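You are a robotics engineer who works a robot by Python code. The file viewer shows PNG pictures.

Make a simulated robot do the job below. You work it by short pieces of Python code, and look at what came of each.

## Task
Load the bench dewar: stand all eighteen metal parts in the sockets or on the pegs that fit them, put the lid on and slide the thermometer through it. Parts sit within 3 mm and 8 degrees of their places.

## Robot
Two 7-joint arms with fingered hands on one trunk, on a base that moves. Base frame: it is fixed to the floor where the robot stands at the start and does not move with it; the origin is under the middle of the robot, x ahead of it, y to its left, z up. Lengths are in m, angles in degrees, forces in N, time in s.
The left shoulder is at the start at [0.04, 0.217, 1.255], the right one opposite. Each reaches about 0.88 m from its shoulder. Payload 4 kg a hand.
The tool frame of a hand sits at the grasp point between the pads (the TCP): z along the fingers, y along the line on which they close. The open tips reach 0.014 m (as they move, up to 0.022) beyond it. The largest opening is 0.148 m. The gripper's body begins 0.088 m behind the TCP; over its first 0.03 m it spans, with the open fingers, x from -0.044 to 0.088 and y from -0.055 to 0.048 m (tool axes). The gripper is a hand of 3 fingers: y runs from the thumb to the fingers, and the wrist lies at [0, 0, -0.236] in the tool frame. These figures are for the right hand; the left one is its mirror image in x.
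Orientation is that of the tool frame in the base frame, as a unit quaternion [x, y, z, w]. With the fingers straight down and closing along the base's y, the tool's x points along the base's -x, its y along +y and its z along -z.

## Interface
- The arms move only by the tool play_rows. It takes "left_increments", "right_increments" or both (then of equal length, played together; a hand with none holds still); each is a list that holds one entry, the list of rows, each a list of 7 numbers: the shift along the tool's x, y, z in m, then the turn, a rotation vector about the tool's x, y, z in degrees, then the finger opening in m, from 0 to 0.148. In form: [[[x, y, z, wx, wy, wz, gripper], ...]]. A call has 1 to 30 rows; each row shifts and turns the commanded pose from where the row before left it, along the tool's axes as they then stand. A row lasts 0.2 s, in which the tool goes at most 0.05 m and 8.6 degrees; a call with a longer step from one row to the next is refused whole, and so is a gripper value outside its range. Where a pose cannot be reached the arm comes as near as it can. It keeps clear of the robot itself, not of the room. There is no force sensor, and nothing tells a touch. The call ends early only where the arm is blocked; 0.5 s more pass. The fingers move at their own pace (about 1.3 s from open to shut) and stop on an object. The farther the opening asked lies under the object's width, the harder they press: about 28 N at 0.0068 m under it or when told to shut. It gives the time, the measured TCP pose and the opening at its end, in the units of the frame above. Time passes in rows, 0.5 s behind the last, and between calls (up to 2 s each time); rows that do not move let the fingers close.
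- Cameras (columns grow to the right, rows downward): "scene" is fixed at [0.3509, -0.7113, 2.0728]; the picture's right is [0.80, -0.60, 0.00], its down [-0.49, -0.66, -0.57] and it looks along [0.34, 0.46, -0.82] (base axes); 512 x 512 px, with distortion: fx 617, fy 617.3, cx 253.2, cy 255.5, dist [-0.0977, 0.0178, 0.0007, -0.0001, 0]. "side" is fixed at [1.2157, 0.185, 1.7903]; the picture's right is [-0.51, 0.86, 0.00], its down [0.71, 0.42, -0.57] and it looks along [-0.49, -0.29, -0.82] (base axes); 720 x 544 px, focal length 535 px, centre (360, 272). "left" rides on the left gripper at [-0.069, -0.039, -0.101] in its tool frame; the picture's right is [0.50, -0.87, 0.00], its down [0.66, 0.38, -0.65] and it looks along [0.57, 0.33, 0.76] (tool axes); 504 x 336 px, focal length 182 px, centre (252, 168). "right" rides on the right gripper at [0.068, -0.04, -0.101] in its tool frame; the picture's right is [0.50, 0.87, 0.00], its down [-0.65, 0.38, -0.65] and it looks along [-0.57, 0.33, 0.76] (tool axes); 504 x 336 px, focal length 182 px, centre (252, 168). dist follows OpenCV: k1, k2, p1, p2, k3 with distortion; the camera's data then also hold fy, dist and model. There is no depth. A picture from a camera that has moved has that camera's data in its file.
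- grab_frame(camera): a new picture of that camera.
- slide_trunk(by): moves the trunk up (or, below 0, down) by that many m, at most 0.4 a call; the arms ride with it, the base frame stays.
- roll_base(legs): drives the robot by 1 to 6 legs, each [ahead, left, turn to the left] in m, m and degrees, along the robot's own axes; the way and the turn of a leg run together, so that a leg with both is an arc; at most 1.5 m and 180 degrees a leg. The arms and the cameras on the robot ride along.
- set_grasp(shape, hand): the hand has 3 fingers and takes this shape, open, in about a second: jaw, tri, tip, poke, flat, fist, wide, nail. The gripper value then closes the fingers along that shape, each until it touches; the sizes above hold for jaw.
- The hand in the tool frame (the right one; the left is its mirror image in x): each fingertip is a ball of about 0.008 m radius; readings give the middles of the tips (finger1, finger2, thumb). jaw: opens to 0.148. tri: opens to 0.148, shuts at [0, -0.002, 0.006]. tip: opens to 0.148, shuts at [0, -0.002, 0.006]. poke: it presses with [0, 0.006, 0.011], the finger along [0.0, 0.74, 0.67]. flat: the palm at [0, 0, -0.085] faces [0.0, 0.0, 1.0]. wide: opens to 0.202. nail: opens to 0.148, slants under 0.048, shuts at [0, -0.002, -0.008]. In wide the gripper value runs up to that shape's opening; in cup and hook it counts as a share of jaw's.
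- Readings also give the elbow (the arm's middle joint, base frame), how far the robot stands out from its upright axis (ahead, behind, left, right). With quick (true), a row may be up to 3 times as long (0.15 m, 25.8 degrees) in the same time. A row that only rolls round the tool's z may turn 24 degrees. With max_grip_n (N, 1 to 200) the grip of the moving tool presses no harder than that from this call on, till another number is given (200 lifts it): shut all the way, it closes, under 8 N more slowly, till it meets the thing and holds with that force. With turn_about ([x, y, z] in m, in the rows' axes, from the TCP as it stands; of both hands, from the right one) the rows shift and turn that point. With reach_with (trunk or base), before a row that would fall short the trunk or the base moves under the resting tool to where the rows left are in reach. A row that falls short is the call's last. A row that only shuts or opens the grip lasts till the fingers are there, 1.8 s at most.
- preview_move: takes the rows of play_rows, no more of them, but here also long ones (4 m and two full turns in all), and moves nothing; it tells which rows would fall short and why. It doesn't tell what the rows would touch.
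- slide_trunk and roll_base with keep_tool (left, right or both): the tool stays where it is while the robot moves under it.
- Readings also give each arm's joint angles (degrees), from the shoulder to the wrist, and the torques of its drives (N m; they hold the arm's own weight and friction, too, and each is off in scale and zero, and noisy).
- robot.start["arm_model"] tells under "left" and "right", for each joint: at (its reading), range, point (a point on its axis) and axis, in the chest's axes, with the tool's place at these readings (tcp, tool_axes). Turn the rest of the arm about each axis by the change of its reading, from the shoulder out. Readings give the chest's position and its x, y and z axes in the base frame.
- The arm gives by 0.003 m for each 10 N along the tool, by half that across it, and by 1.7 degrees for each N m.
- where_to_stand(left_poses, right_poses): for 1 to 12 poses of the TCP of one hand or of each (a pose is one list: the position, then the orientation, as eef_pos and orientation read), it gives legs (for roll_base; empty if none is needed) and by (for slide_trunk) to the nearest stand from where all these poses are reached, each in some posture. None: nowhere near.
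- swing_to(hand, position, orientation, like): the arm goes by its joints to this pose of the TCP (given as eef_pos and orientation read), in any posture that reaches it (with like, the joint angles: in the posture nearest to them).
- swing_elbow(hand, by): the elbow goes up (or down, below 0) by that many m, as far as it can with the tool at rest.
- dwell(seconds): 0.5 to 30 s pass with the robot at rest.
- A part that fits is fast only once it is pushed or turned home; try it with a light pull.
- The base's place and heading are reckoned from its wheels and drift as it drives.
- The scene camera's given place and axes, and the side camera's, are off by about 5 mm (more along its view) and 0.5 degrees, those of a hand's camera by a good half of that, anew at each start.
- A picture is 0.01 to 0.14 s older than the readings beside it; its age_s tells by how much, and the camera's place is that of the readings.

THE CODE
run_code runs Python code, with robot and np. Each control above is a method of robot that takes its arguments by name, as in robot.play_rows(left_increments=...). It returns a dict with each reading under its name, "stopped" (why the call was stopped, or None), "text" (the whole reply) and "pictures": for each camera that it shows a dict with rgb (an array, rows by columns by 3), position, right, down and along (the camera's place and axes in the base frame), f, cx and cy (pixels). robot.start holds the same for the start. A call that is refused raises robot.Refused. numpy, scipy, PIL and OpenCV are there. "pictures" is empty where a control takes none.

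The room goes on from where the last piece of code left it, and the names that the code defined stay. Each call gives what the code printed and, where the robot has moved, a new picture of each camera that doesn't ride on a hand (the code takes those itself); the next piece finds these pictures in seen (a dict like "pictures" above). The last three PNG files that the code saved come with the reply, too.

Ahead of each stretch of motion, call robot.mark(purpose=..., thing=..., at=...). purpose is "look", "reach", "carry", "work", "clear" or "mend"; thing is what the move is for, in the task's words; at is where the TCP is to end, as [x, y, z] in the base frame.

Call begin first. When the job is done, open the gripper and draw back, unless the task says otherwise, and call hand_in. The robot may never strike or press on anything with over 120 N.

Request:
begin()

```text
The code runs in /workdir/runs/start0.
clock: 0.0
left_eef_pos: [0.4543, 0.1741, 1.1932]
left_orientation: [0.0, 1.0, 0.0, 0.0]
left_grip_width: 0.1479
left_shape: jaw
left_fingertips: [[-0.0707, 0.0413, 0.0062], [0.0712, 0.0406, 0.0055], [0.0003, -0.0817, 0.0053]]
left_joint angles: [108.9, 37.7, -83.5, 104.5, -117.5, 129.6, -66.8]
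left_joint torques: [15.44, -0.62, 5.41, -0.9, -0.02, -0.14, -0.34]
left_elbow: [0.3296, 0.4171, 1.3591]
right_eef_pos: [0.3548, -0.144, 1.1841]
right_orientation: [-0.001, 1.0, 0.001, -0.001]
right_grip_width: 0.1482
right_shape: jaw
right_fingertips: [[0.0701, 0.0409, 0.0058], [-0.0715, 0.0411, 0.0061], [0.0007, -0.0821, 0.0056]]
right_joint angles: [104.0, 36.6, -71.4, 125.1, -113.2, 132.2, 135.2]
right_joint torques: [13.13, -1.1, 5.45, -2.2, 0.01, 0.06, -0.06]
right_elbow: [0.3377, -0.4142, 1.3408]
trunk travel left (down, up): [-0.425, 0.081]
robot x, y, heading: [-0.0014, 0.0014, -0.1]
stands out: [0.549, 0.276, 0.484, 0.483]
chest position: [0.0052, 0.0004, 1.2537]
chest axes: [[1.0, 0.0, -0.0044], [0.0, 1.0, -0.0001], [0.0044, 0.0001, 1.0]]
at 0 s; pictures: scene, side
```

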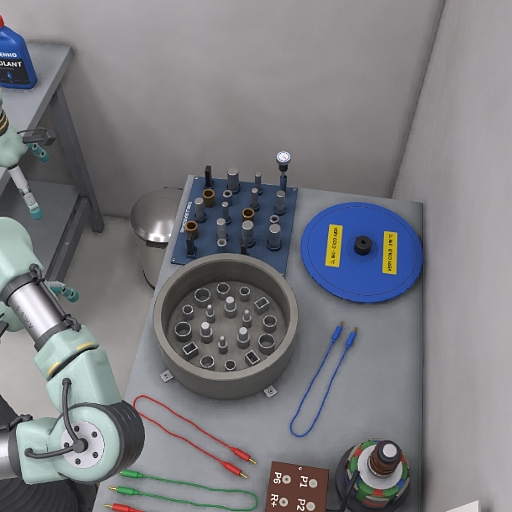

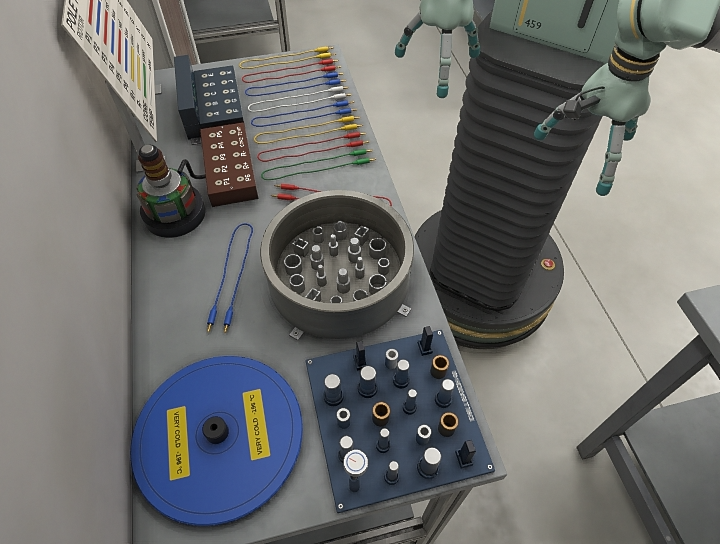

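```python
import numpy as np, cv2, json
from PIL import Image
S=robot.start
print(S.keys())
for k,v in S.items():
    if k not in('pictures','text'): print(k, v)
for c,p in S['pictures'].items():
    print(c,{k:(v if k!='rgb' else v.shape) for k,v in p.items()})
def crop(img,x0,y0,x1,y1,s,name):
    im=cv2.resize(img[y0:y1,x0:x1],None,fx=s,fy=s,interpolation=cv2.INTER_CUBIC)
    Image.fromarray(im).save(name)
crop(S['pictures']['scene']['rgb'],140,140,320,410,5,'a.png')
crop(S['pictures']['side']['rgb'],290,315,510,525,5,'b.png')
crop(S['pictures']['side']['rgb'],250,180,430,350,6,'c.png')
```

```text
dict_keys(['stopped', 'text', 'clock', 'left_eef_pos', 'left_orientation', 'left_grip_width', 'left_shape', 'left_fingertips', 'left_joint angles', 'left_joint torques', 'left_elbow', 'right_eef_pos', 'right_orientation', 'right_grip_width', 'right_shape', 'right_fingertips', 'right_joint angles', 'right_joint torques', 'right_elbow', 'trunk travel left (down, up)', 'robot x, y, heading', 'stands out', 'chest position', 'chest axes', 'pictures', 'arm_model'])
stopped None
clock 0.0
left_eef_pos [0.4543, 0.1741, 1.1932]
left_orientation [0.0, 1.0, 0.0, 0.0]
left_grip_width 0.1479
left_shape jaw
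left_fingertips [[-0.0707, 0.0413, 0.0062], [0.0712, 0.0406, 0.0055], [0.0003, -0.0817, 0.0053]]
left_joint angles [108.9, 37.7, -83.5, 104.5, -117.5, 129.6, -66.8]
left_joint torques [15.44, -0.62, 5.41, -0.9, -0.02, -0.14, -0.34]
left_elbow [0.3296, 0.4171, 1.3591]
right_eef_pos [0.3548, -0.144, 1.1841]
right_orientation [-0.001, 1.0, 0.001, -0.001]
right_grip_width 0.1482
right_shape jaw
right_fingertips [[0.0701, 0.0409, 0.0058], [-0.0715, 0.0411, 0.0061], [0.0007, -0.0821, 0.0056]]
right_joint angles [104.0, 36.6, -71.4, 125.1, -113.2, 132.2, 135.2]
right_joint torques [13.13, -1.1, 5.45, -2.2, 0.01, 0.06, -0.06]
right_elbow [0.3377, -0.4142, 1.3408]
trunk travel left (down, up) [-0.425, 0.081]
robot x, y, heading [-0.0014, 0.0014, -0.1]
stands out [0.549, 0.276, 0.484, 0.483]
chest position [0.0052, 0.0004, 1.2537]
chest axes [[1.0, 0.0, -0.0044], [0.0, 1.0, -0.0001], [0.0044, 0.0001, 1.0]]
arm_model {'left': {'at': [108.86, 37.74, -83.54, 104.53, -117.51, 129.6, -66.84], 'range': [[-66.0, 170.0], [-23.0, 147.0], [-147.0, 147.0], [2.0, 144.0], [-164.0, 164.0], [-164.0, 164.0], [-172.0, 172.0]], 'point': [[0.0345, 0.1463, 0.001], [0.0345, 0.2165, 0.001], [0.1163, 0.2835, 0.0294], [0.3235, 0.4164, 0.1048], [0.3789, 0.347, 0.1351], [0.4419, 0.1743, 0.1787], [0.4423, 0.1743, 0.1237]], 'axis': [[0.0, -1.0, -0.0001], [-0.3275, -0.0001, 0.9449], [-0.7472, -0.6121, -0.259], [0.3905, -0.0889, -0.9163], [-0.3332, 0.9142, -0.2307], [0.3363, 0.7965, 0.5025], [-0.0078, 0.0003, 1.0]], 'slides': [False, False, False, False, False, False, False], 'tcp': [0.4437, 0.1743, -0.057], 'tool_axes': [[-1.0, -0.0005, -0.0078], [-0.0005, 1.0, -0.0003], [0.0078, -0.0003, -1.0]]}, 'right': {'at': [104.04, 36.61, -71.39, 125.09, -113.18, 132.2, 135.16], 'range': [[-66.0, 170.0], [-23.0, 147.0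], [-147.0, 147.0], [2.0, 144.0], [-164.0, 164.0], [-164.0, 164.0], [-172.0, 172.0]], 'point': [[0.0345, -0.1465, 0.001], [0.0345, -0.2166, 0.001], [0.1197, -0.282, 0.0227], [0.3327, -0.4116, 0.0868], [0.3543, -0.3273, 0.1219], [0.3423, -0.145, 0.1698], [0.3427, -0.145, 0.1148]], 'axis': [[0.0, -1.0, -0.0001], [0.2468, 0.0001, -0.9691], [0.7778, -0.5964, 0.1981], [-0.4183, -0.2562, 0.8714], [-0.0634, 0.9653, 0.2533], [-0.6104, 0.6105, -0.5047], [0.0076, 0.0003, -1.0]], 'slides': [False, False, False, False, False, False, False], 'tcp': [0.3441, -0.1449, -0.0659], 'tool_axes': [[-1.0, -0.0003, -0.0076], [-0.0003, 1.0, 0.0003], [0.0076, 0.0003, -1.0]]}}
scene {'position': array([ 0.3509, -0.7113,  2.0728]), 'right': array([ 0.8018, -0.5976,  0.    ]), 'down': array([-0.4893, -0.6566, -0.574 ]), 'along': array([ 0.343 ,  0.4602, -0.8189]), 'f': 617.0, 'cx': 253.2, 'cy': 255.5, 'fy': 617.3, 'dist': array([-0.0977,  0.0178,  0.0007, -0.0001,  0.    ]), 'model': 'radial', 'age_s': 0.037, 'rgb': (512, 512, 3)}
right {'position': array([ 0.2876, -0.184 ,  1.2848]), 'right': array([-4.996e-01,  8.663e-01,  6.000e-04]), 'down': array([0.6561, 0.3779, 0.6533]), 'along': array([ 0.5657,  0.3267, -0.7571]), 'f': 181.5, 'cx': 252.0, 'cy': 168.0, 'age_s': 0.022, 'rgb': (336, 504, 3)}
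left {'position': array([0.5235, 0.1343, 1.2951]), 'right': array([-0.5018, -0.865 ,  0.0019]), 'down': array([-0.6531,  0.3803,  0.655 ]), 'along': array([-0.5672,  0.3274, -0.7557]), 'f': 181.5, 'cx': 252.0, 'cy': 168.0, 'age_s': 0.025, 'rgb': (336, 504, 3)}
side {'position': array([1.2157, 0.185 , 1.7903]), 'right': array([-0.5063,  0.8624,  0.    ]), 'down': array([ 0.7093,  0.4164, -0.5688]), 'along': array([-0.4905, -0.288 , -0.8225]), 'f': 535.0, 'cx': 360.0, 'cy': 272.0, 'age_s': 0.034, 'rgb': (544, 720, 3)}
at 0 s; pictures: a.png, b.png, c.png
```

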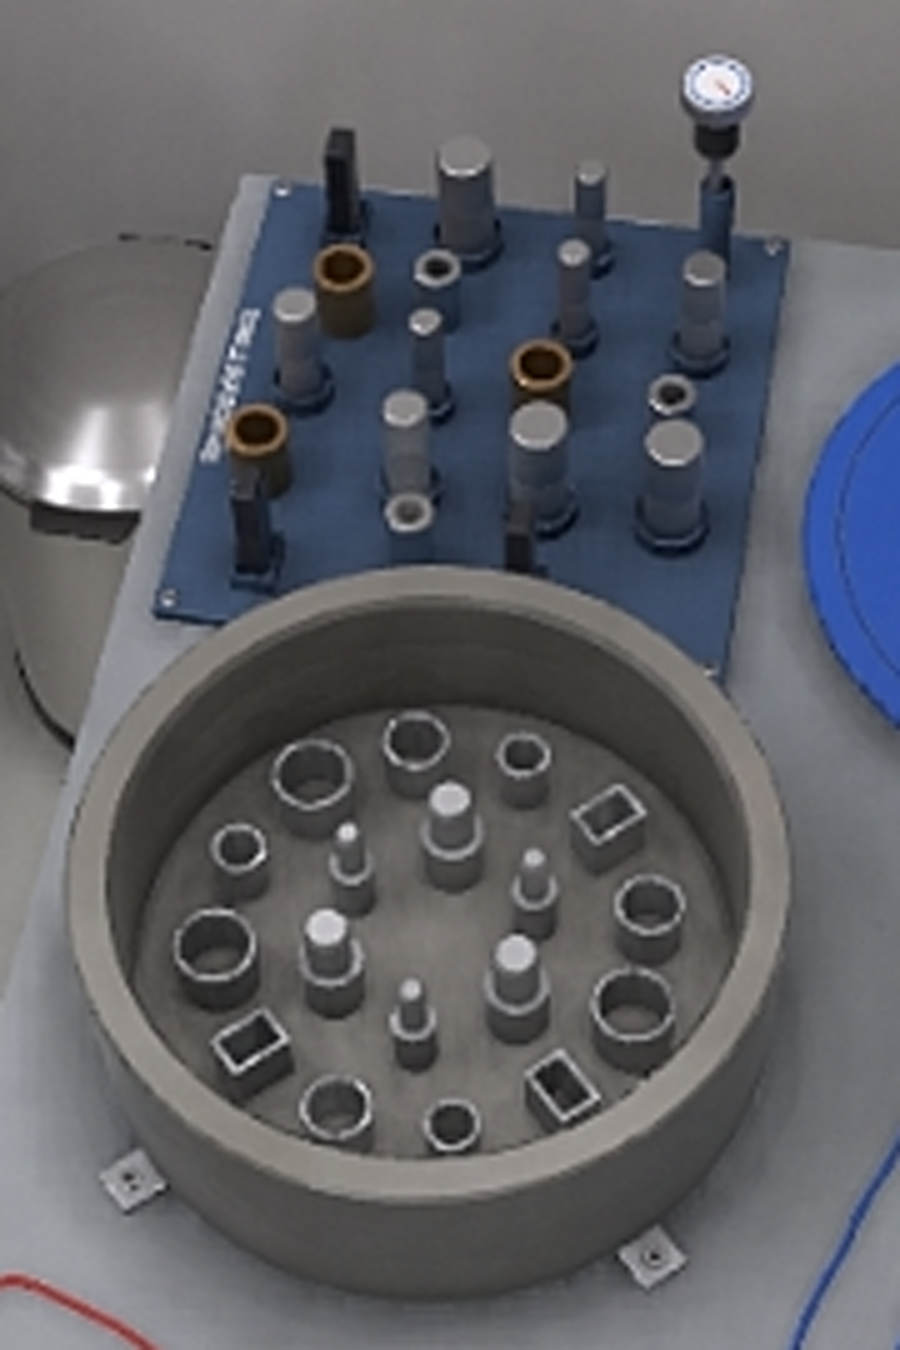

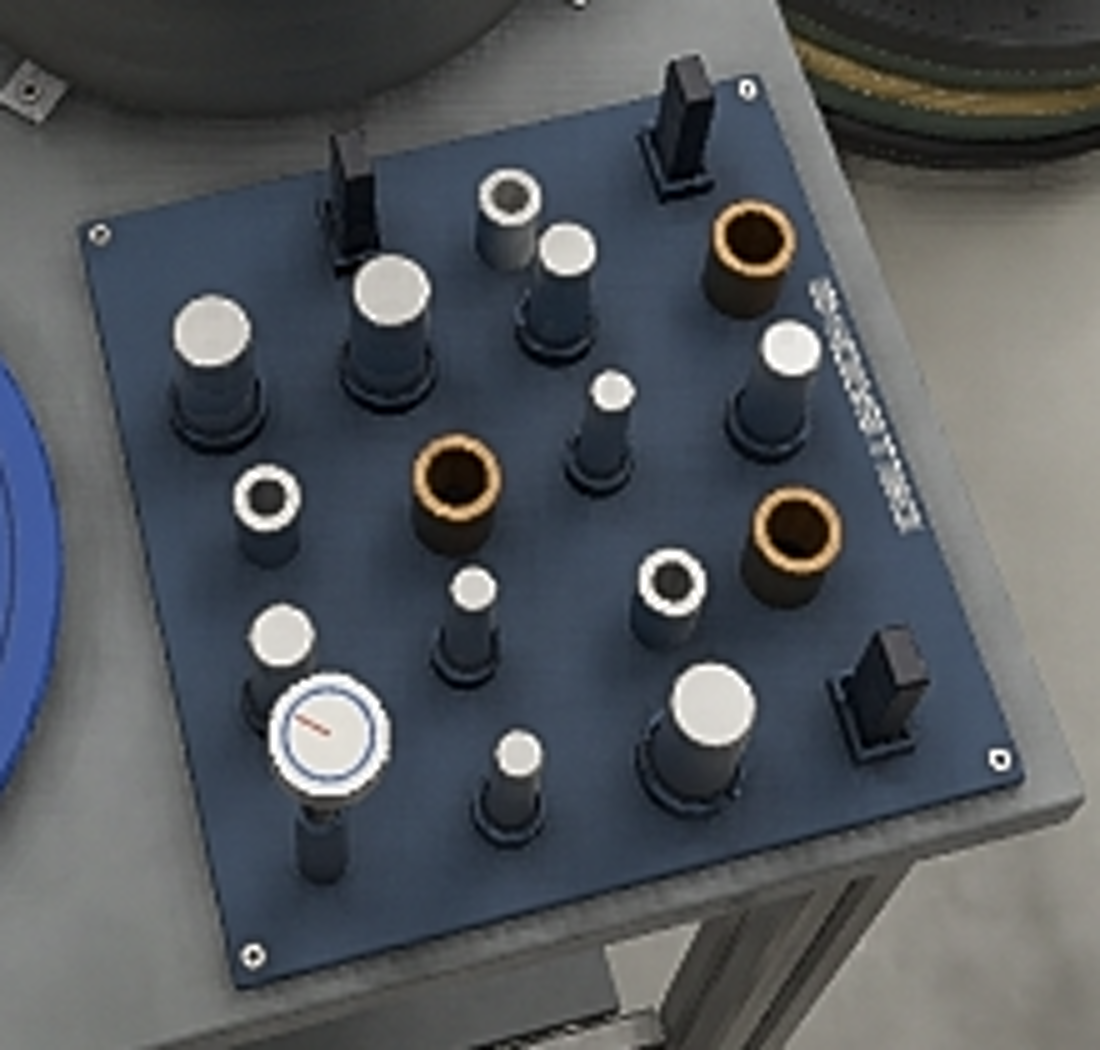

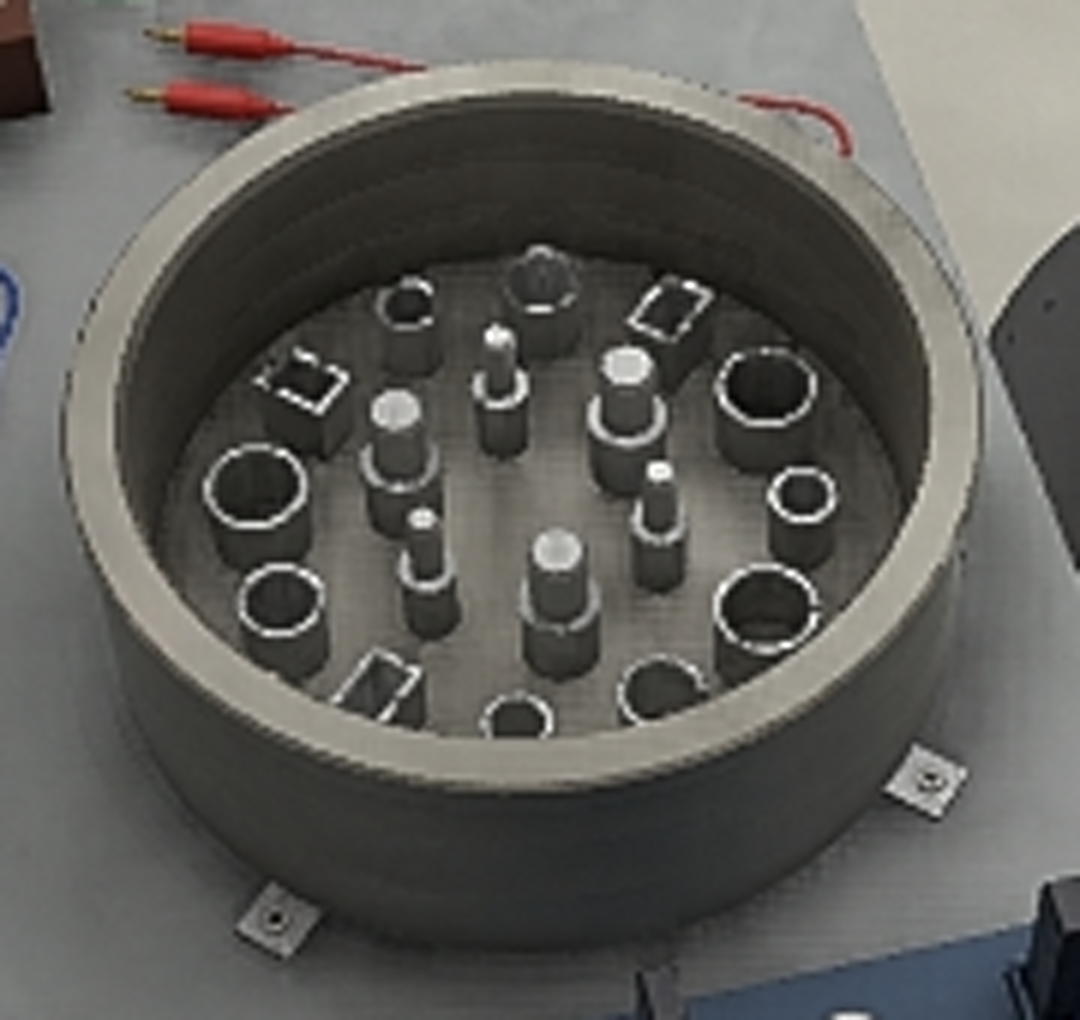

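```python
for c in('left','right'):
    crop(S['pictures'][c]['rgb'],0,0,504,336,2.5,c+'.png')
def ray(p,u,v):
    x=(u-p['cx'])/p['f']; y=(v-p['cy'])/p.get('fy',p['f'])
    if 'dist' in p:
        xy=cv2.undistortPoints(np.array([[[u,v]]],float),np.array([[p['f'],0,p['cx']],[0,p['fy'],p['cy']],[0,0,1]]),np.array(p['dist']))[0,0]
        x,y=xy
    d=x*np.array(p['right'])+y*np.array(p['down'])+np.array(p['along'])
    return np.array(p['position']),d/np.linalg.norm(d)
def proj(p,P):
    P=np.atleast_2d(np.array(P,float))-np.array(p['position'])
    z=P@np.array(p['along']); x=P@np.array(p['right'])/z; y=P@np.array(p['down'])/z
    if 'dist' in p:
        k1,k2,p1,p2,k3=p['dist']; r2=x*x+y*y
        f=1+k1*r2+k2*r2*r2+k3*r2**3
        x,y=x*f+2*p1*x*y+p2*(r2+2*x*x),y*f+p1*(r2+2*y*y)+2*p2*x*y
    return np.stack([x*p['f']+p['cx'],y*p.get('fy',p['f'])+p['cy']],-1)
def tri(obs):
    A=np.zeros((3,3));b=np.zeros(3)
    rs=[ray(p,u,v) for p,u,v in obs]
    for o,d in rs:
        M=np.eye(3)-np.outer(d,d);A+=M;b+=M@o
    P=np.linalg.solve(A,b)
    return P,[np.linalg.norm(np.cross(P-o,d)) for o,d in rs]
def onz(p,u,v,z):
    o,d=ray(p,u,v); return o+d*(z-o[2])/d[2]
sc=S['pictures']['scene'];sd=S['pictures']['side']
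def A_(x,y): return (sc,140+(x+.5)/5-.5,140+(y+.5)/5-.5)
def B_(x,y): return (sd,290+(x+.5)/5-.5,315+(y+.5)/5-.5)
def C_(x,y): return (sd,250+(x+.5)/6-.5,180+(y+.5)/6-.5)
pairs={
'screwA':(A_(168,599),B_(747,90)),'screwB':(A_(283,190),B_(1000,760)),'screwC':(A_(773,247),B_(253,955)),'screwD':(A_(710,672),B_(99,234)),
'L1':(A_(466,157),B_(713,703)),'L2':(A_(538,425),B_(392,289)),'L3':(A_(674,441),B_(212,330)),
'M1':(A_(296,303),B_(790,347)),'M2':(A_(405,408),B_(567,249)),'M3':(A_(703,269),B_(282,635)),
'S1':(A_(425,321),B_(612,390)),'S2':(A_(573,252),B_(474,587)),'S3':(A_(590,171),B_(519,752)),
'B1':(A_(257,429),B_(754,238)),'B2':(A_(344,267),B_(797,529)),'B3':(A_(541,364),B_(457,477)),
'T1':(A_(409,511),B_(510,196)),'T2':(A_(437,268),B_(672,581)),'T3':(A_(672,394),B_(267,497)),
'R1':(A_(249,483),B_(688,78)),'R2':(A_(341,141),B_(901,654)),'R3':(A_(520,520),B_(351,155)),
'thermo':(A_(717,84),B_(329,733)),
'pB1':(A_(450,799),C_(557,549)),'pB2':(A_(326,927),C_(627,365)),'pB3':(A_(516,952),C_(396,409)),
'pT1':(A_(348,832),C_(659,470)),'pT2':(A_(412,989),C_(498,333)),'pT3':(A_(534,857),C_(423,518)),
'sL1':(A_(313,772),C_(766,607)),'sL2':(A_(215,945),C_(766,386)),'sL3':(A_(633,1004),C_(255,486)),
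'sM1':(A_(416,739),C_(661,690)),'sM2':(A_(336,1104),C_(542,283)),'sM3':(A_(650,904),C_(281,598)),
'sS1':(A_(239,848),C_(802,493)),'sS2':(A_(452,1124),C_(407,303)),'sS3':(A_(523,756),C_(517,718)),
'sR1':(A_(251,1042),C_(670,309)),'sR2':(A_(563,1085),C_(303,381)),'sR3':(A_(608,815),C_(376,687)),
'tab':(A_(652,1256),C_(0,0)),
}
del pairs['tab']
P0={}
for k,o in pairs.items():
    P,e=tri(o);P0[k]=P;print(k,P.round(4),np.round(e,4))
print(tri([(sc,363,241),(sd,214,427)]))
```

```text
screwA [0.7021 0.0701 0.86  ] [0.0062 0.0062]
screwB [0.8908 0.2547 0.8616] [0.006 0.006]
screwC [1.0717 0.0692 0.8644] [0.0053 0.0053]
screwD [ 0.8838 -0.1158  0.8605] [0.0047 0.0047]
L1 [0.9453 0.1639 0.9312] [0.0048 0.0048]
L2 [0.8742 0.0061 0.9303] [0.005 0.005]
L3 [ 0.9191 -0.0395  0.9312] [0.0047 0.0047]
M1 [0.824  0.1344 0.9316] [0.0054 0.0054]
M2 [0.83   0.0514 0.9302] [0.0052 0.0052]
M3 [0.9957 0.0354 0.9309] [0.0051 0.0051]
S1 [0.8681 0.0889 0.9305] [0.0054 0.0054]
S2 [0.951  0.0812 0.9314] [0.0052 0.0052]
S3 [0.9895 0.1185 0.932 ] [0.0053 0.0053]
B1 [0.7781 0.1033 0.9   ] [0.0055 0.0055]
B2 [0.8688 0.1624 0.9011] [0.0053 0.0053]
B3 [0.9113 0.054  0.9008] [0.0053 0.0053]
T1 [0.8086 0.0191 0.9009] [0.0055 0.0055]
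T2 [0.9061 0.134  0.9011] [0.0056 0.0056]
T3 [0.9508 0.0013 0.9014] [0.0049 0.0049]
R1 [0.7471 0.0581 0.9298] [0.0057 0.0057]
R2 [0.901  0.2092 0.9319] [0.0053 0.0053]
R3 [ 0.8359 -0.0325  0.9285] [0.0053 0.0053]
thermo [1.0315 0.0747 1.0046] [0.0049 0.0049]
pB1 [ 0.7199 -0.14    0.9397] [0.005 0.005]
pB2 [ 0.6428 -0.1595  0.9386] [0.0052 0.0052]
pB3 [ 0.699  -0.216   0.9396] [0.0047 0.0047]
pT1 [ 0.6758 -0.1276  0.9395] [0.0052 0.0052]
pT2 [ 0.6544 -0.2042  0.9394] [0.0045 0.0045]
pT3 [ 0.7318 -0.1841  0.9396] [0.0047 0.0047]
sL1 [ 0.6885 -0.0791  0.9119] [0.0053 0.0053]
sL2 [ 0.6072 -0.1248  0.9102] [0.0054 0.0054]
sL3 [ 0.733  -0.2527  0.9108] [0.005 0.005]
sM1 [ 0.7345 -0.0924  0.9128] [0.0052 0.0052]
sM2 [ 0.607  -0.2161  0.9095] [0.0052 0.0052]
sM3 [ 0.7672 -0.2192  0.9118] [0.0046 0.0046]
sS1 [ 0.6414 -0.0916  0.9111] [0.0054 0.0054]
sS2 [ 0.6399 -0.2521  0.9105] [0.0049 0.0049]
sS3 [ 0.7673 -0.1272  0.9124] [0.0048 0.0048]
sR1 [ 0.5942 -0.1713  0.9093] [0.0049 0.0049]
sR2 [ 0.6871 -0.2646  0.9098] [0.0047 0.0047]
sR3 [ 0.7798 -0.1731  0.9112] [0.0048 0.0048]
(array([ 1.08007074, -0.17572754,  0.89853811]), [np.float64(0.004193401240483457), np.float64(0.004193401240483306)])
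at 0 s; pictures: left.png, right.png
```

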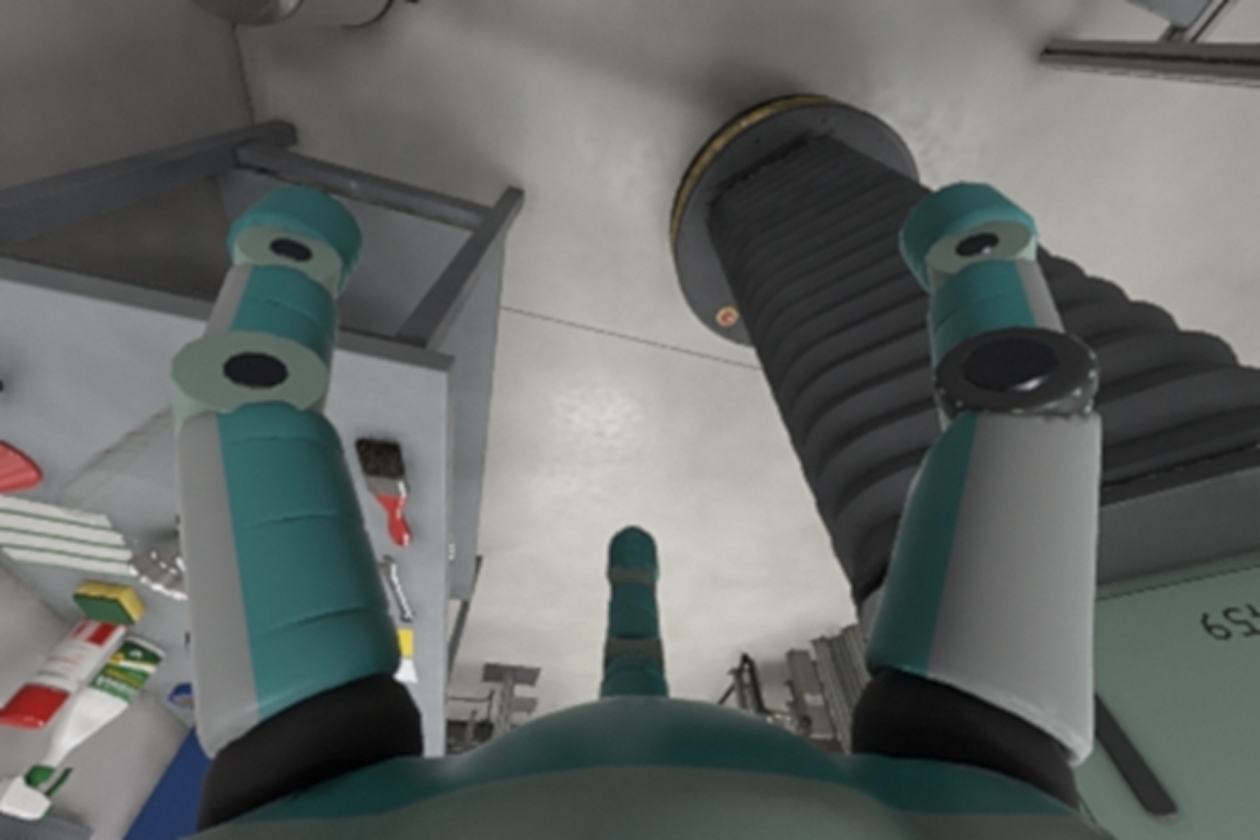

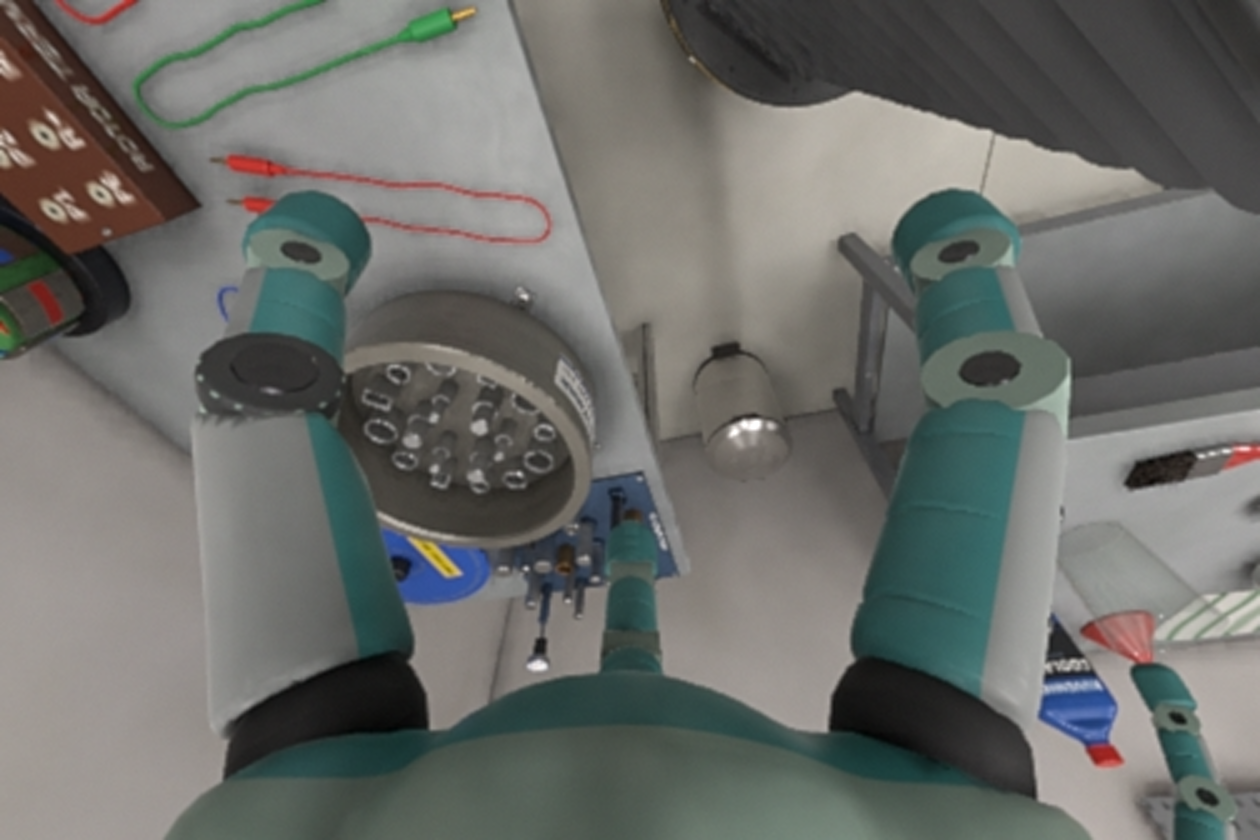

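```python
crop(sd['rgb'],380,0,720,220,4,'a.png')
crop(sd['rgb'],380,200,720,544,3,'b.png')
crop(sc['rgb'],0,0,260,420,3,'c.png')
r2=np.sqrt(.5)
def uw(P): P=np.array(P); return np.array([(P[0]+P[1])*r2,(P[0]-P[1])*r2,P[2]])
for px in [(506,476),(330,47),(136,543),(420,262),(133,140)]:
    print('side',px,uw(onz(sd,*px,0.857)).round(3))
for px in [(188,175),(423,203),(95,500),(420,500)]:
    print('scene',px,uw(onz(sc,*px,0.857)).round(3))
rc=S['pictures']['right']
print('bin',[ (uw(a).round(3),b) for a,b in [tri([(sc,165,212),(rc,745/2.5,447/2.5)])]])
print('bench2 corner',uw(onz(sd,680,297,0.85)),uw(onz(sd,582,456,0.0)),uw(onz(sc,100,260,0)),uw(onz(sc,72,45,.85)))
print('table leg',uw(onz(rc,648/2.5,325/2.5,0)))
for k in P0: print(k,uw(P0[k]).round(4))
```

```text
side (506, 476) [0.83  0.434 0.857]
side (330, 47) [-0.449  0.447  0.857]
side (136, 543) [0.778 1.037 0.857]
side (420, 262) [0.373 0.435 0.857]
side (133, 140) [-0.178  1.025  0.857]
scene (188, 175) [0.822 0.419 0.857]
scene (423, 203) [0.815 1.038 0.857]
scene (95, 500) [-0.021  0.411  0.857]
scene (420, 500) [0.069 1.027 0.857]
bin [(array([1.103, 0.235, 0.304]), [np.float64(0.016549992493583875), np.float64(0.01654999249358373)])]
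bench2 corner [ 0.58880333 -0.0601129   0.85      ] [ 6.87579661e-01 -1.03901561e-01 -2.22044605e-16] [ 1.06973886 -0.07789     0.        ] [ 1.33888348 -0.07984903  0.85      ]
table leg [0.77502346 0.46211375 0.        ]
screwA [0.5461 0.4469 0.86  ]
screwB [0.8099 0.4498 0.8616]
screwC [0.8068 0.7089 0.8644]
screwD [0.5431 0.7068 0.8605]
L1 [0.7843 0.5526 0.9312]
L2 [0.6225 0.6138 0.9303]
L3 [0.622  0.6778 0.9312]
M1 [0.6777 0.4876 0.9316]
M2 [0.6232 0.5505 0.9302]
M3 [0.7291 0.679  0.9309]
S1 [0.6767 0.551  0.9305]
S2 [0.7299 0.6151 0.9314]
S3 [0.7835 0.6159 0.932 ]
B1 [0.6232 0.4772 0.9   ]
B2 [0.7292 0.4995 0.9011]
B3 [0.6825 0.6062 0.9008]
T1 [0.5853 0.5582 0.9009]
T2 [0.7354 0.546  0.9011]
T3 [0.6732 0.6714 0.9014]
R1 [0.5693 0.4872 0.9298]
R2 [0.785  0.4892 0.9319]
R3 [0.5681 0.614  0.9285]
thermo [0.7822 0.6766 1.0046]
pB1 [0.41   0.6081 0.9397]
pB2 [0.3418 0.5673 0.9386]
pB3 [0.3415 0.647  0.9396]
pT1 [0.3876 0.5681 0.9395]
pT2 [0.3183 0.6071 0.9394]
pT3 [0.3873 0.6476 0.9396]
sL1 [0.4309 0.5428 0.9119]
sL2 [0.3411 0.5176 0.9102]
sL3 [0.3396 0.697  0.9108]
sM1 [0.4541 0.5847 0.9128]
sM2 [0.2764 0.5821 0.9095]
sM3 [0.3875 0.6974 0.9118]
sS1 [0.3887 0.5183 0.9111]
sS2 [0.2742 0.6307 0.9105]
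sS3 [0.4526 0.6325 0.9124]
sR1 [0.299  0.5414 0.9093]
sR2 [0.2987 0.6729 0.9098]
sR3 [0.429  0.6738 0.9112]
at 0 s; pictures: a.png, b.png, c.png
```

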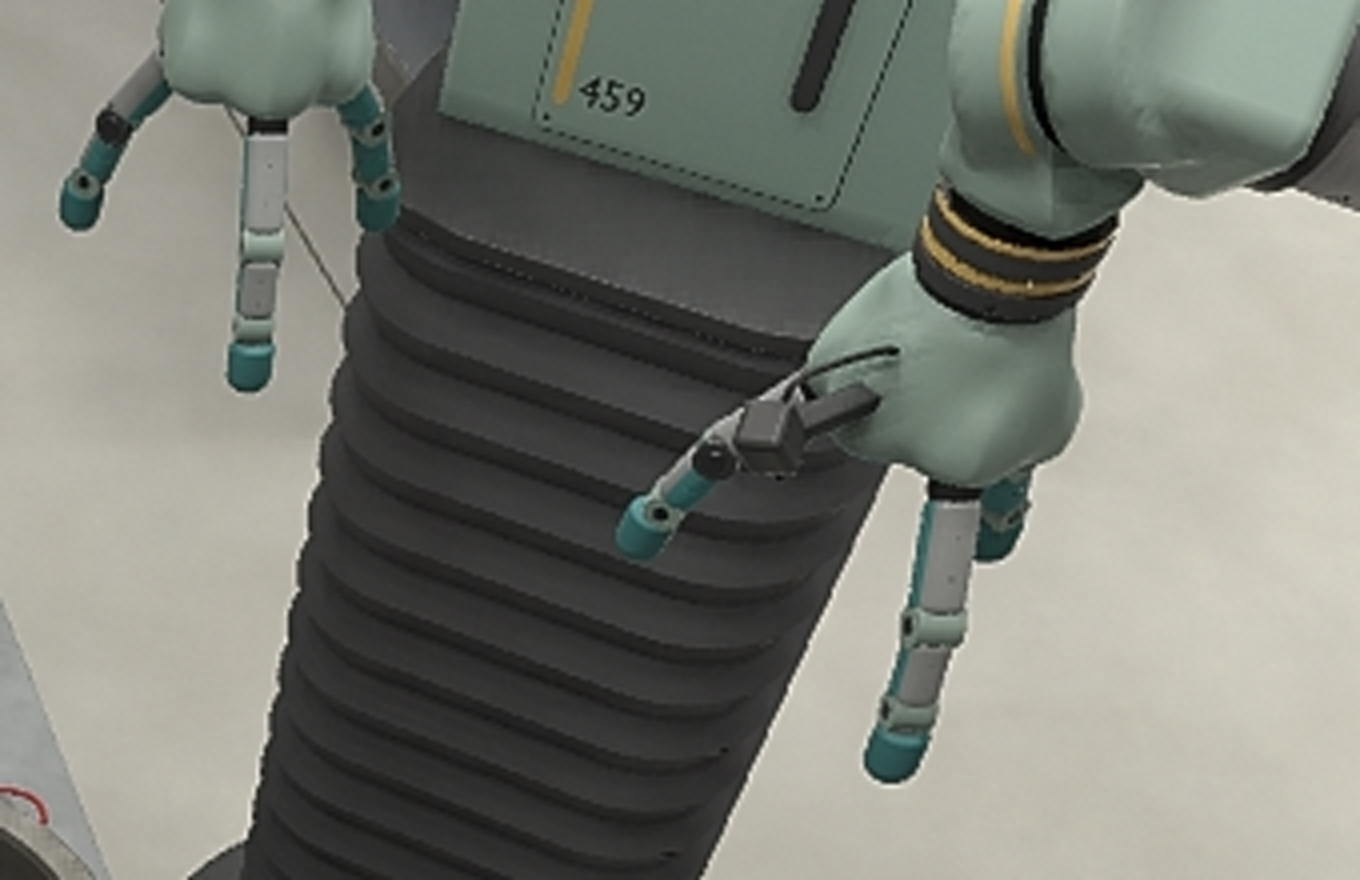

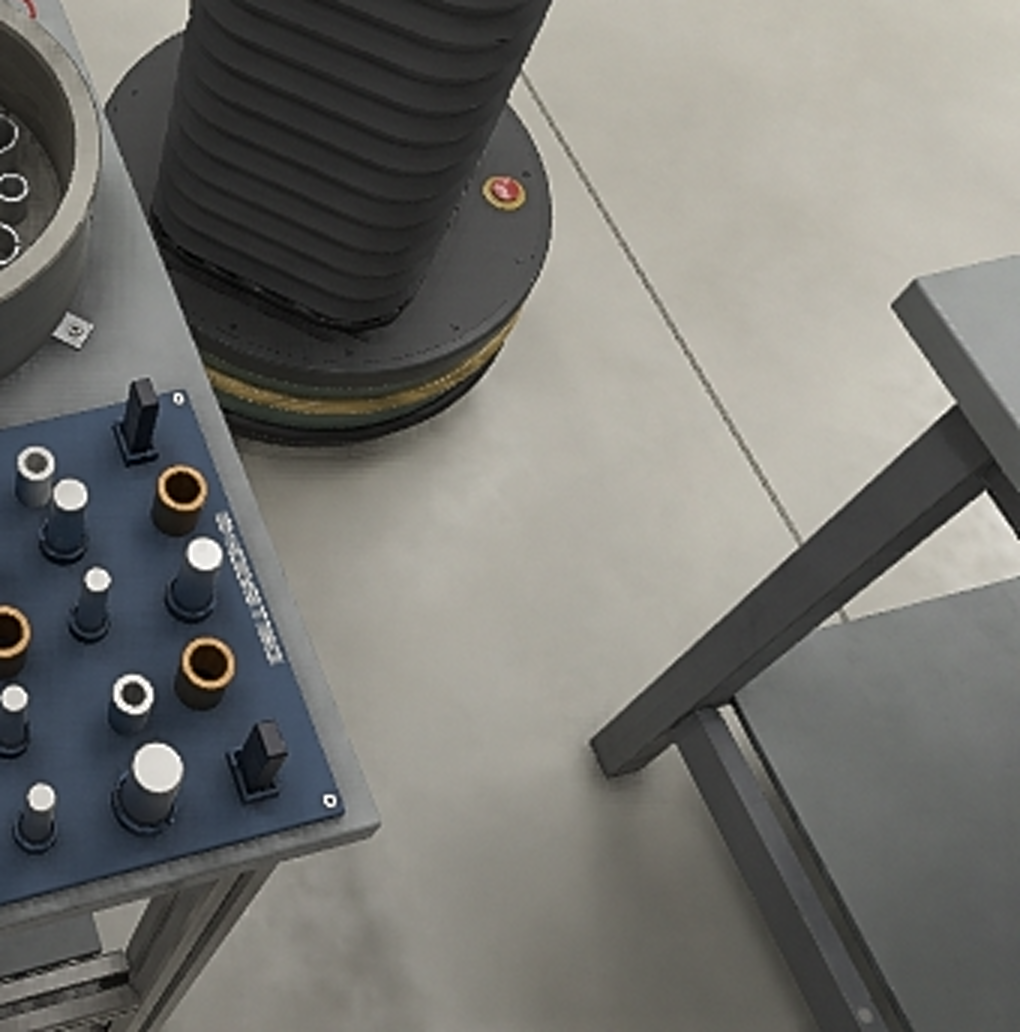

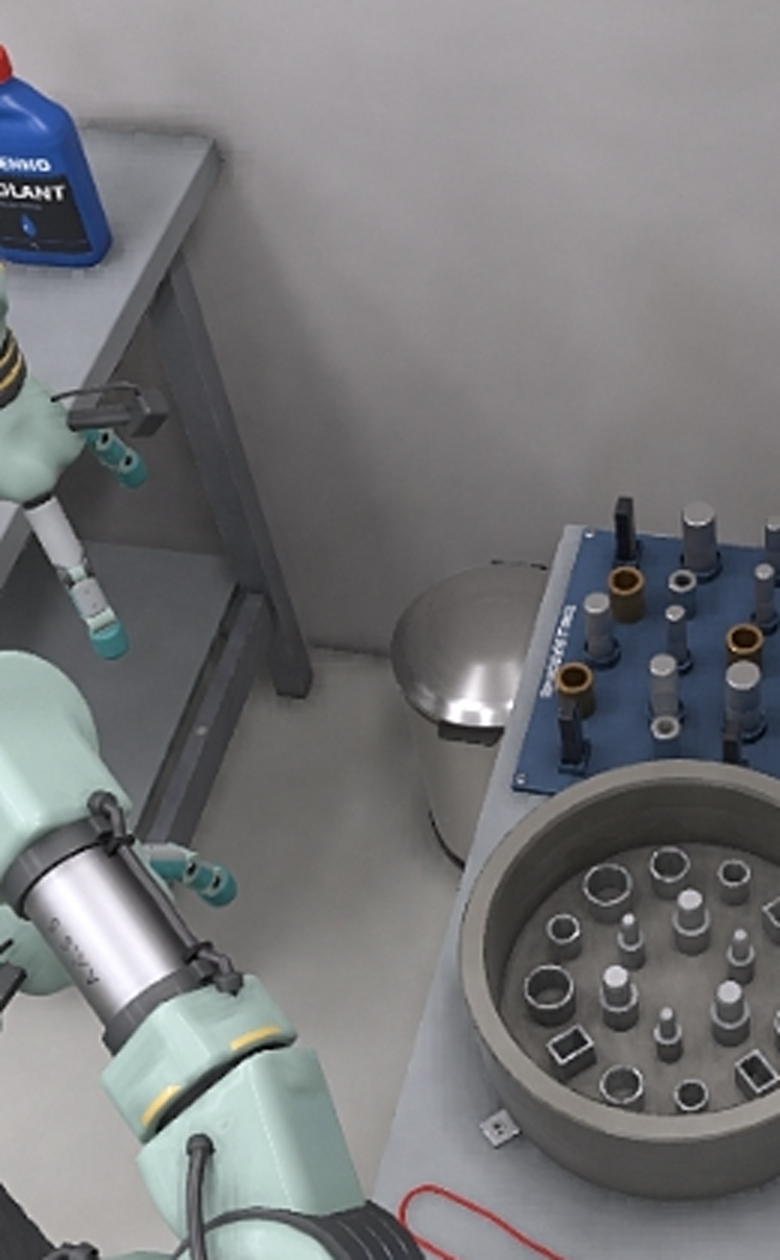

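```python
from scipy.optimize import least_squares
from scipy.spatial.transform import Rotation as Rot
# rim edges
outerA=[(69,880),(430,566),(793,880),(430,1207),(170,666),(690,666)]
innerA=[(104,875),(430,596),(757,875),(430,1162)]
outerC=[(62,430),(530,60),(985,430),(530,795)]
innerC=[(112,425),(530,93),(937,425),(530,740)]
def circ(c,r,n=200):
    t=np.linspace(0,2*np.pi,n,endpoint=False);return np.array(c)+r*np.stack([np.cos(t),np.sin(t),0*t],1)
def dist_to_circ(p,u,v,c,r):
    Q=onz(p,u,v,c[2]);return np.linalg.norm(Q[:2]-c[:2])-r
def f(x):
    c=x[:3];o=[]
    for pts,F,r,s in[(outerA[:4],A_,x[3],1),(innerA,A_,x[4],1),(outerC,C_,x[3],-1),(innerC,C_,x[4],-1)]:
        for q in pts:o.append(dist_to_circ(*F(*q),c+s*x[5]*np.array([r2,-r2,0]),r))
    return o
r=least_squares(f,[.687,-.172,.97,.135,.12,0]);print(r.x,np.abs(r.fun).max())
crop(sd['rgb'],120,340,320,540,5,'a.png')
crop(sc['rgb'],260,135,440,315,6,'b.png')
```

```text
[ 0.68767833 -0.17183076  0.96289718  0.14980337  0.13349505 -0.00441221] 0.0027424162148231013
at 0 s; pictures: a.png, b.png
```

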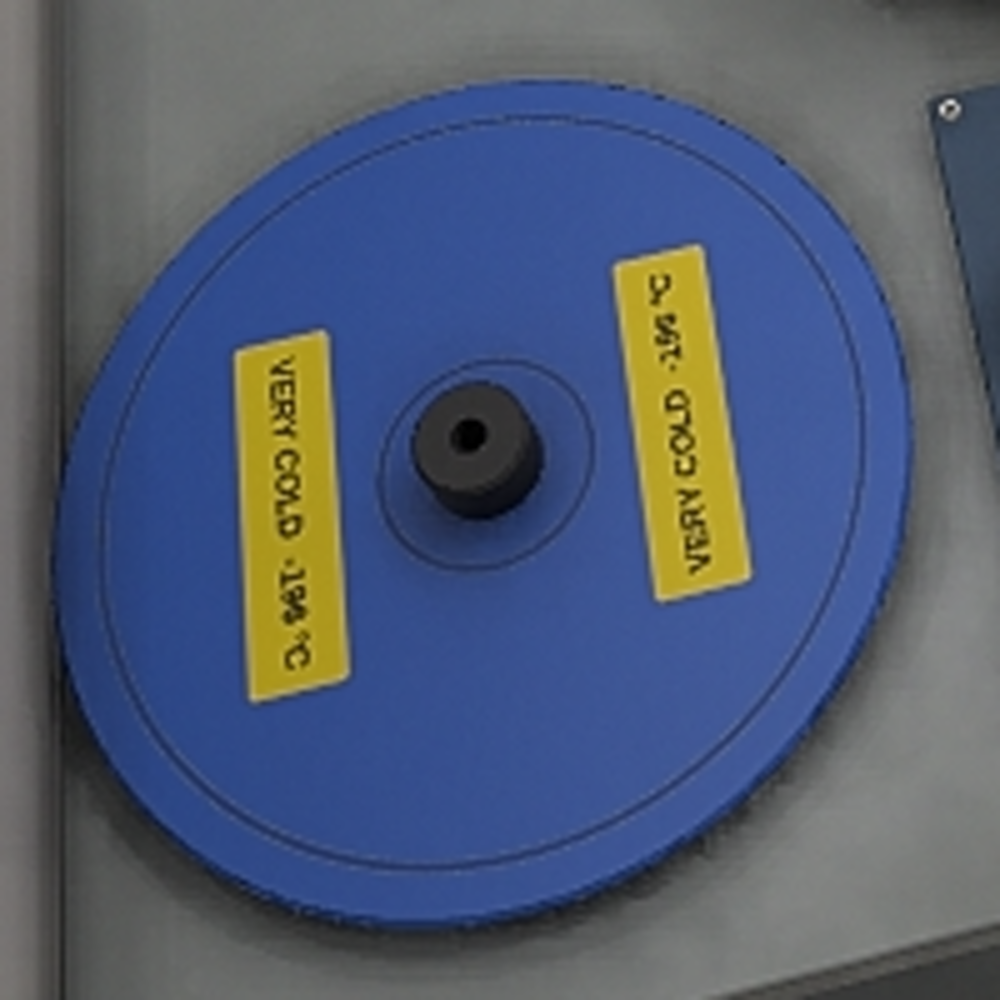

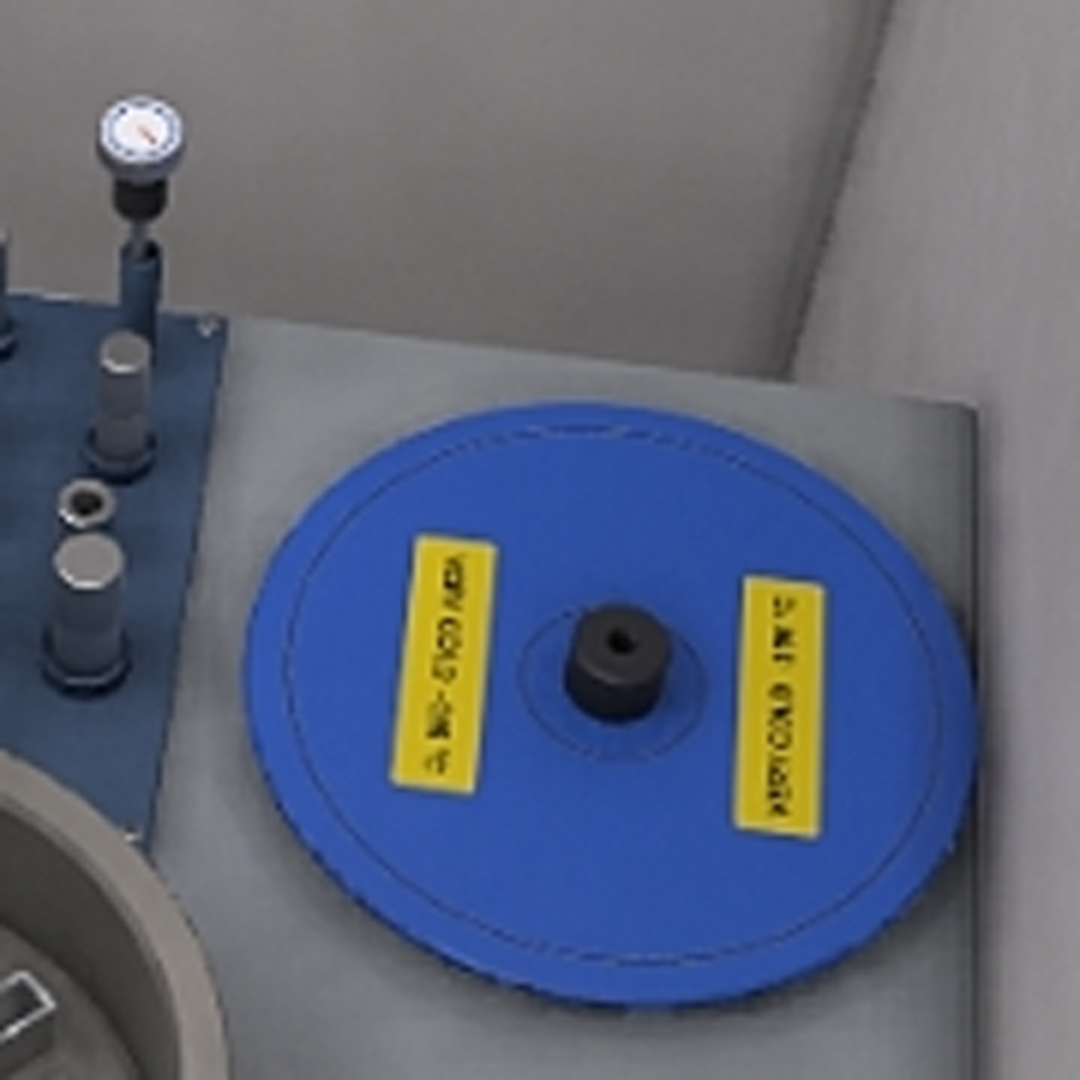

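```python
AM=S['arm_model']
def fk(q,side='left',full=False):
    m=AM[side];R=np.eye(3);t=np.zeros(3);pts=[]
    for i in range(7):
        p=np.array(m['point'][i]);a=np.array(m['axis'][i]);a=a/np.linalg.norm(a)
        pts.append(R@p+t)
        Ri=Rot.from_rotvec(a*np.radians(q[i]-m['at'][i])).as_matrix()
        t=R@(p-Ri@p)+t;R=R@Ri
    out=(R@np.array(m['tcp'])+t,R@np.array(m['tool_axes']).T)
    return out+(np.array(pts),) if full else out
def Rdown(yaw):
    return Rot.from_euler('z',yaw,degrees=True).as_matrix()@np.diag([-1.,1,-1])
def ik(P,R,q0,side='left',w=0.0003):
    rg=np.array(AM[side]['range'])
    def f(q):
        p,r=fk(q,side)
        return np.r_[(p-P)*10,Rot.from_matrix(r@R.T).as_rotvec(),w*np.radians(q-q0)*10]
    r=least_squares(f,np.clip(q0,rg[:,0]+.1,rg[:,1]-.1),bounds=(rg[:,0],rg[:,1]))
    return r.x,np.linalg.norm(r.fun[:3])/10,np.degrees(np.linalg.norm(r.fun[3:6]))
def xy(u,w,z=0): return np.array([(u+w)*r2,(u-w)*r2,z])
P0['knob']=np.array([1.080,-.1757,.8985]);P0['dew']=np.array([.687,-.172,1.1])
q0=np.array(AM['left']['at'])
for (u0,w0,h,zc) in[(.38,.14,-65,1.2),(.38,.14,-75,1.2),(.40,.14,-80,1.2),(.33,.14,-80,1.2),(.36,.14,-75,1.25)]:
    print(u0,w0,h,zc)
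    c=xy(u0,w0,zc);Rb=Rot.from_euler('z',h,degrees=True).as_matrix()
    for k in['knob','thermo','R1','R2','B1','L3','sL2','sS2','sR2','dew']:
        P=Rb.T@(P0[k]-c)-[.005,0,0]
        q,e,a=ik(P,Rdown(0),q0)
        print('  ',k,P.round(2),q.round(0),round(e,4),round(a,1))
```

```text
0.38 0.14 -65 1.2
   knob [ 0.61  0.5  -0.3 ] [  83.   35.  -90.   20. -119.  101. -136.] 0.0 0.0
   thermo [ 0.36  0.56 -0.2 ] [ 101.   87.  -94.   97. -129.  119. -120.] 0.0 0.0
   R1 [ 0.26  0.3  -0.27] [ 114.   70. -130.  144. -117.   88.  -45.] 0.0046 6.3
   R2 [ 0.18  0.5  -0.27] [  93.  114. -100.  133. -128.  104. -104.] 0.0 0.0
   B1 [ 0.23  0.34 -0.3 ] [ 119.   84. -139.  144. -126.   90.  -58.] 0.0044 5.8
   L3 [ 0.42  0.41 -0.27] [  88.   72.  -95.  108. -124.  102.  -85.] 0.0 0.0
   sL2 [ 0.36  0.09 -0.29] [  77.   30.  -86.  126. -140.  117.  -34.] 0.0 0.0
   sS2 [ 0.49  0.07 -0.29] [  81.   22.  -88.   95. -133.  109.  -53.] 0.0 0.0
   sR2 [ 0.52  0.11 -0.29] [  82.   25.  -88.   89. -131.  107.  -60.] 0.0 0.0
   dew [ 0.44  0.14 -0.1 ] [ 103.   35.  -82.  108. -120.  126.  -59.] 0.0 0.0
0.38 0.14 -75 1.2
   knob [ 0.51  0.6  -0.3 ] [  83.   58.  -92.   46. -117.   98. -132.] 0.0 0.0
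   thermo [ 0.26  0.62 -0.2 ] [  92.  103.  -84.  101. -130.  121. -133.] 0.0 0.0
   R1 [ 0.2   0.34 -0.27] [ 135.   89. -147.  144. -117.   99.  -67.] 0.0092 12.4
   R2 [ 0.09  0.53 -0.27] [  90.  131.  -98.  134. -127.  103. -119.] 0.0 0.0
   B1 [ 0.17  0.38 -0.3 ] [ 152.  125. -144.  144. -164.  158. -122.] 0.0078 10.5
   L3 [ 0.34  0.48 -0.27] [  92.   87.  -99.  115. -124.  101.  -94.] 0.0 0.0
   sL2 [ 0.34  0.16 -0.29] [  76.   41.  -86.  134. -139.  115.  -36.] 0.0 0.0
   sS2 [ 0.47  0.15 -0.29] [  81.   35.  -88.  105. -132.  108.  -55.] 0.0 0.0
   sR2 [ 0.5   0.2  -0.29] [  82.   39.  -89.   99. -130.  106.  -63.] 0.0 0.0
   dew [ 0.41  0.22 -0.1 ] [ 104.   48.  -83.  116. -118.  127.  -64.] 0.0 0.0
0.4 0.14 -80 1.2
   knob [ 0.47  0.63 -0.3 ] [  83.   66.  -94.   54. -116.   96. -131.] 0.0 0.0
   thermo [ 0.22  0.62 -0.2 ] [  89.  109.  -82.  105. -129.  119. -135.] 0.0 0.0
   R1 [ 0.18  0.34 -0.27] [ 137.   95. -147.  144. -118.  106.  -73.] 0.0115 15.4
   R2 [ 0.06  0.52 -0.27] [  89.  138.  -98.  137. -127.  101. -122.] 0.0 0.0
   B1 [ 0.14  0.38 -0.3 ] [ 147.  128. -138.  144. -164.  161. -128.] 0.0101 13.6
   L3 [ 0.31  0.49 -0.27] [  93.   93. -100.  118. -125.  102.  -96.] 0.0 0.0
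   sL2 [ 0.34  0.17 -0.29] [  76.   44.  -86.  135. -138.  114.  -37.] 0.0 0.0
   sS2 [ 0.47  0.18 -0.29] [  81.   39.  -88.  106. -132.  108.  -57.] 0.0 0.0
   sR2 [ 0.49  0.22 -0.29] [  82.   43.  -89.  101. -130.  105.  -65.] 0.0 0.0
   dew [ 0.4   0.24 -0.1 ] [ 105.   51.  -83.  118. -118.  127.  -66.] 0.0 0.0
0.33 0.14 -80 1.2
   knob [ 0.43  0.68 -0.3 ] [  82.   69.  -94.   47. -114.   96. -142.] 0.0 0.0
   thermo [ 0.18  0.68 -0.2 ] [  85.  113.  -81.   95. -127.  117. -147.] 0.0 0.0
   R1 [ 0.14  0.4  -0.27] [ 144.  125. -129.  144. -161.  164. -132.] 0.0088 11.9
   R2 [ 0.02  0.57 -0.27] [  88.  142.  -97.  125. -124.   99. -137.] 0.0 0.0
   B1 [ 0.1   0.43 -0.3 ] [ 129.  136. -118.  144. -159.  149. -137.] 0.0051 6.8
   L3 [ 0.27  0.55 -0.27] [  94.  101. -100.  114. -125.  103. -109.] 0.0 0.0
   sL2 [ 0.3   0.23 -0.29] [  76.   56.  -88.  144. -138.  110.  -38.] 0.0 0.0
   sS2 [ 0.43  0.24 -0.29] [  81.   50.  -89.  116. -131.  106.  -58.] 0.0 0.0
   sR2 [ 0.45  0.28 -0.29] [  82.   54.  -90.  110. -129.  104.  -66.] 0.0 0.0
   dew [ 0.36  0.3  -0.1 ] [ 108.   63.  -84.  125. -117.  129.  -72.] 0.0 0.0
0.36 0.14 -75 1.25
   knob [ 0.5   0.62 -0.35] [  75.   56.  -89.   39. -114.   92. -135.] 0.0 0.0
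   thermo [ 0.25  0.63 -0.25] [  93.  104.  -94.   99. -125.  108. -130.] 0.0 0.0
   R1 [ 0.19  0.35 -0.32] [ 124.   95. -147.  144. -129.   94.  -68.] 0.0069 9.2
   R2 [ 0.08  0.54 -0.32] [  90.  131. -108.  129. -128.   90. -117.] 0.0 0.0
   B1 [ 0.16  0.4  -0.35] [ 133.  123. -145.  144. -153.  122. -102.] 0.0041 5.2
   L3 [ 0.33  0.5  -0.32] [  87.   88. -104.  112. -123.   89.  -92.] 0.0 0.0
   sL2 [ 0.33  0.17 -0.34] [  70.   44.  -90.  134. -145.  110.  -36.] 0.0 0.0
   sS2 [ 0.46  0.17 -0.34] [  75.   38.  -89.  105. -135.  103.  -54.] 0.0 0.0
   sR2 [ 0.49  0.21 -0.34] [  76.   41.  -90.  100. -132.  101.  -62.] 0.0 0.0
   dew [ 0.4   0.24 -0.15] [  98.   52.  -84.  122. -121.  122.  -61.] 0.0 0.0
at 0 s; pictures: none, as the robot has not moved
```

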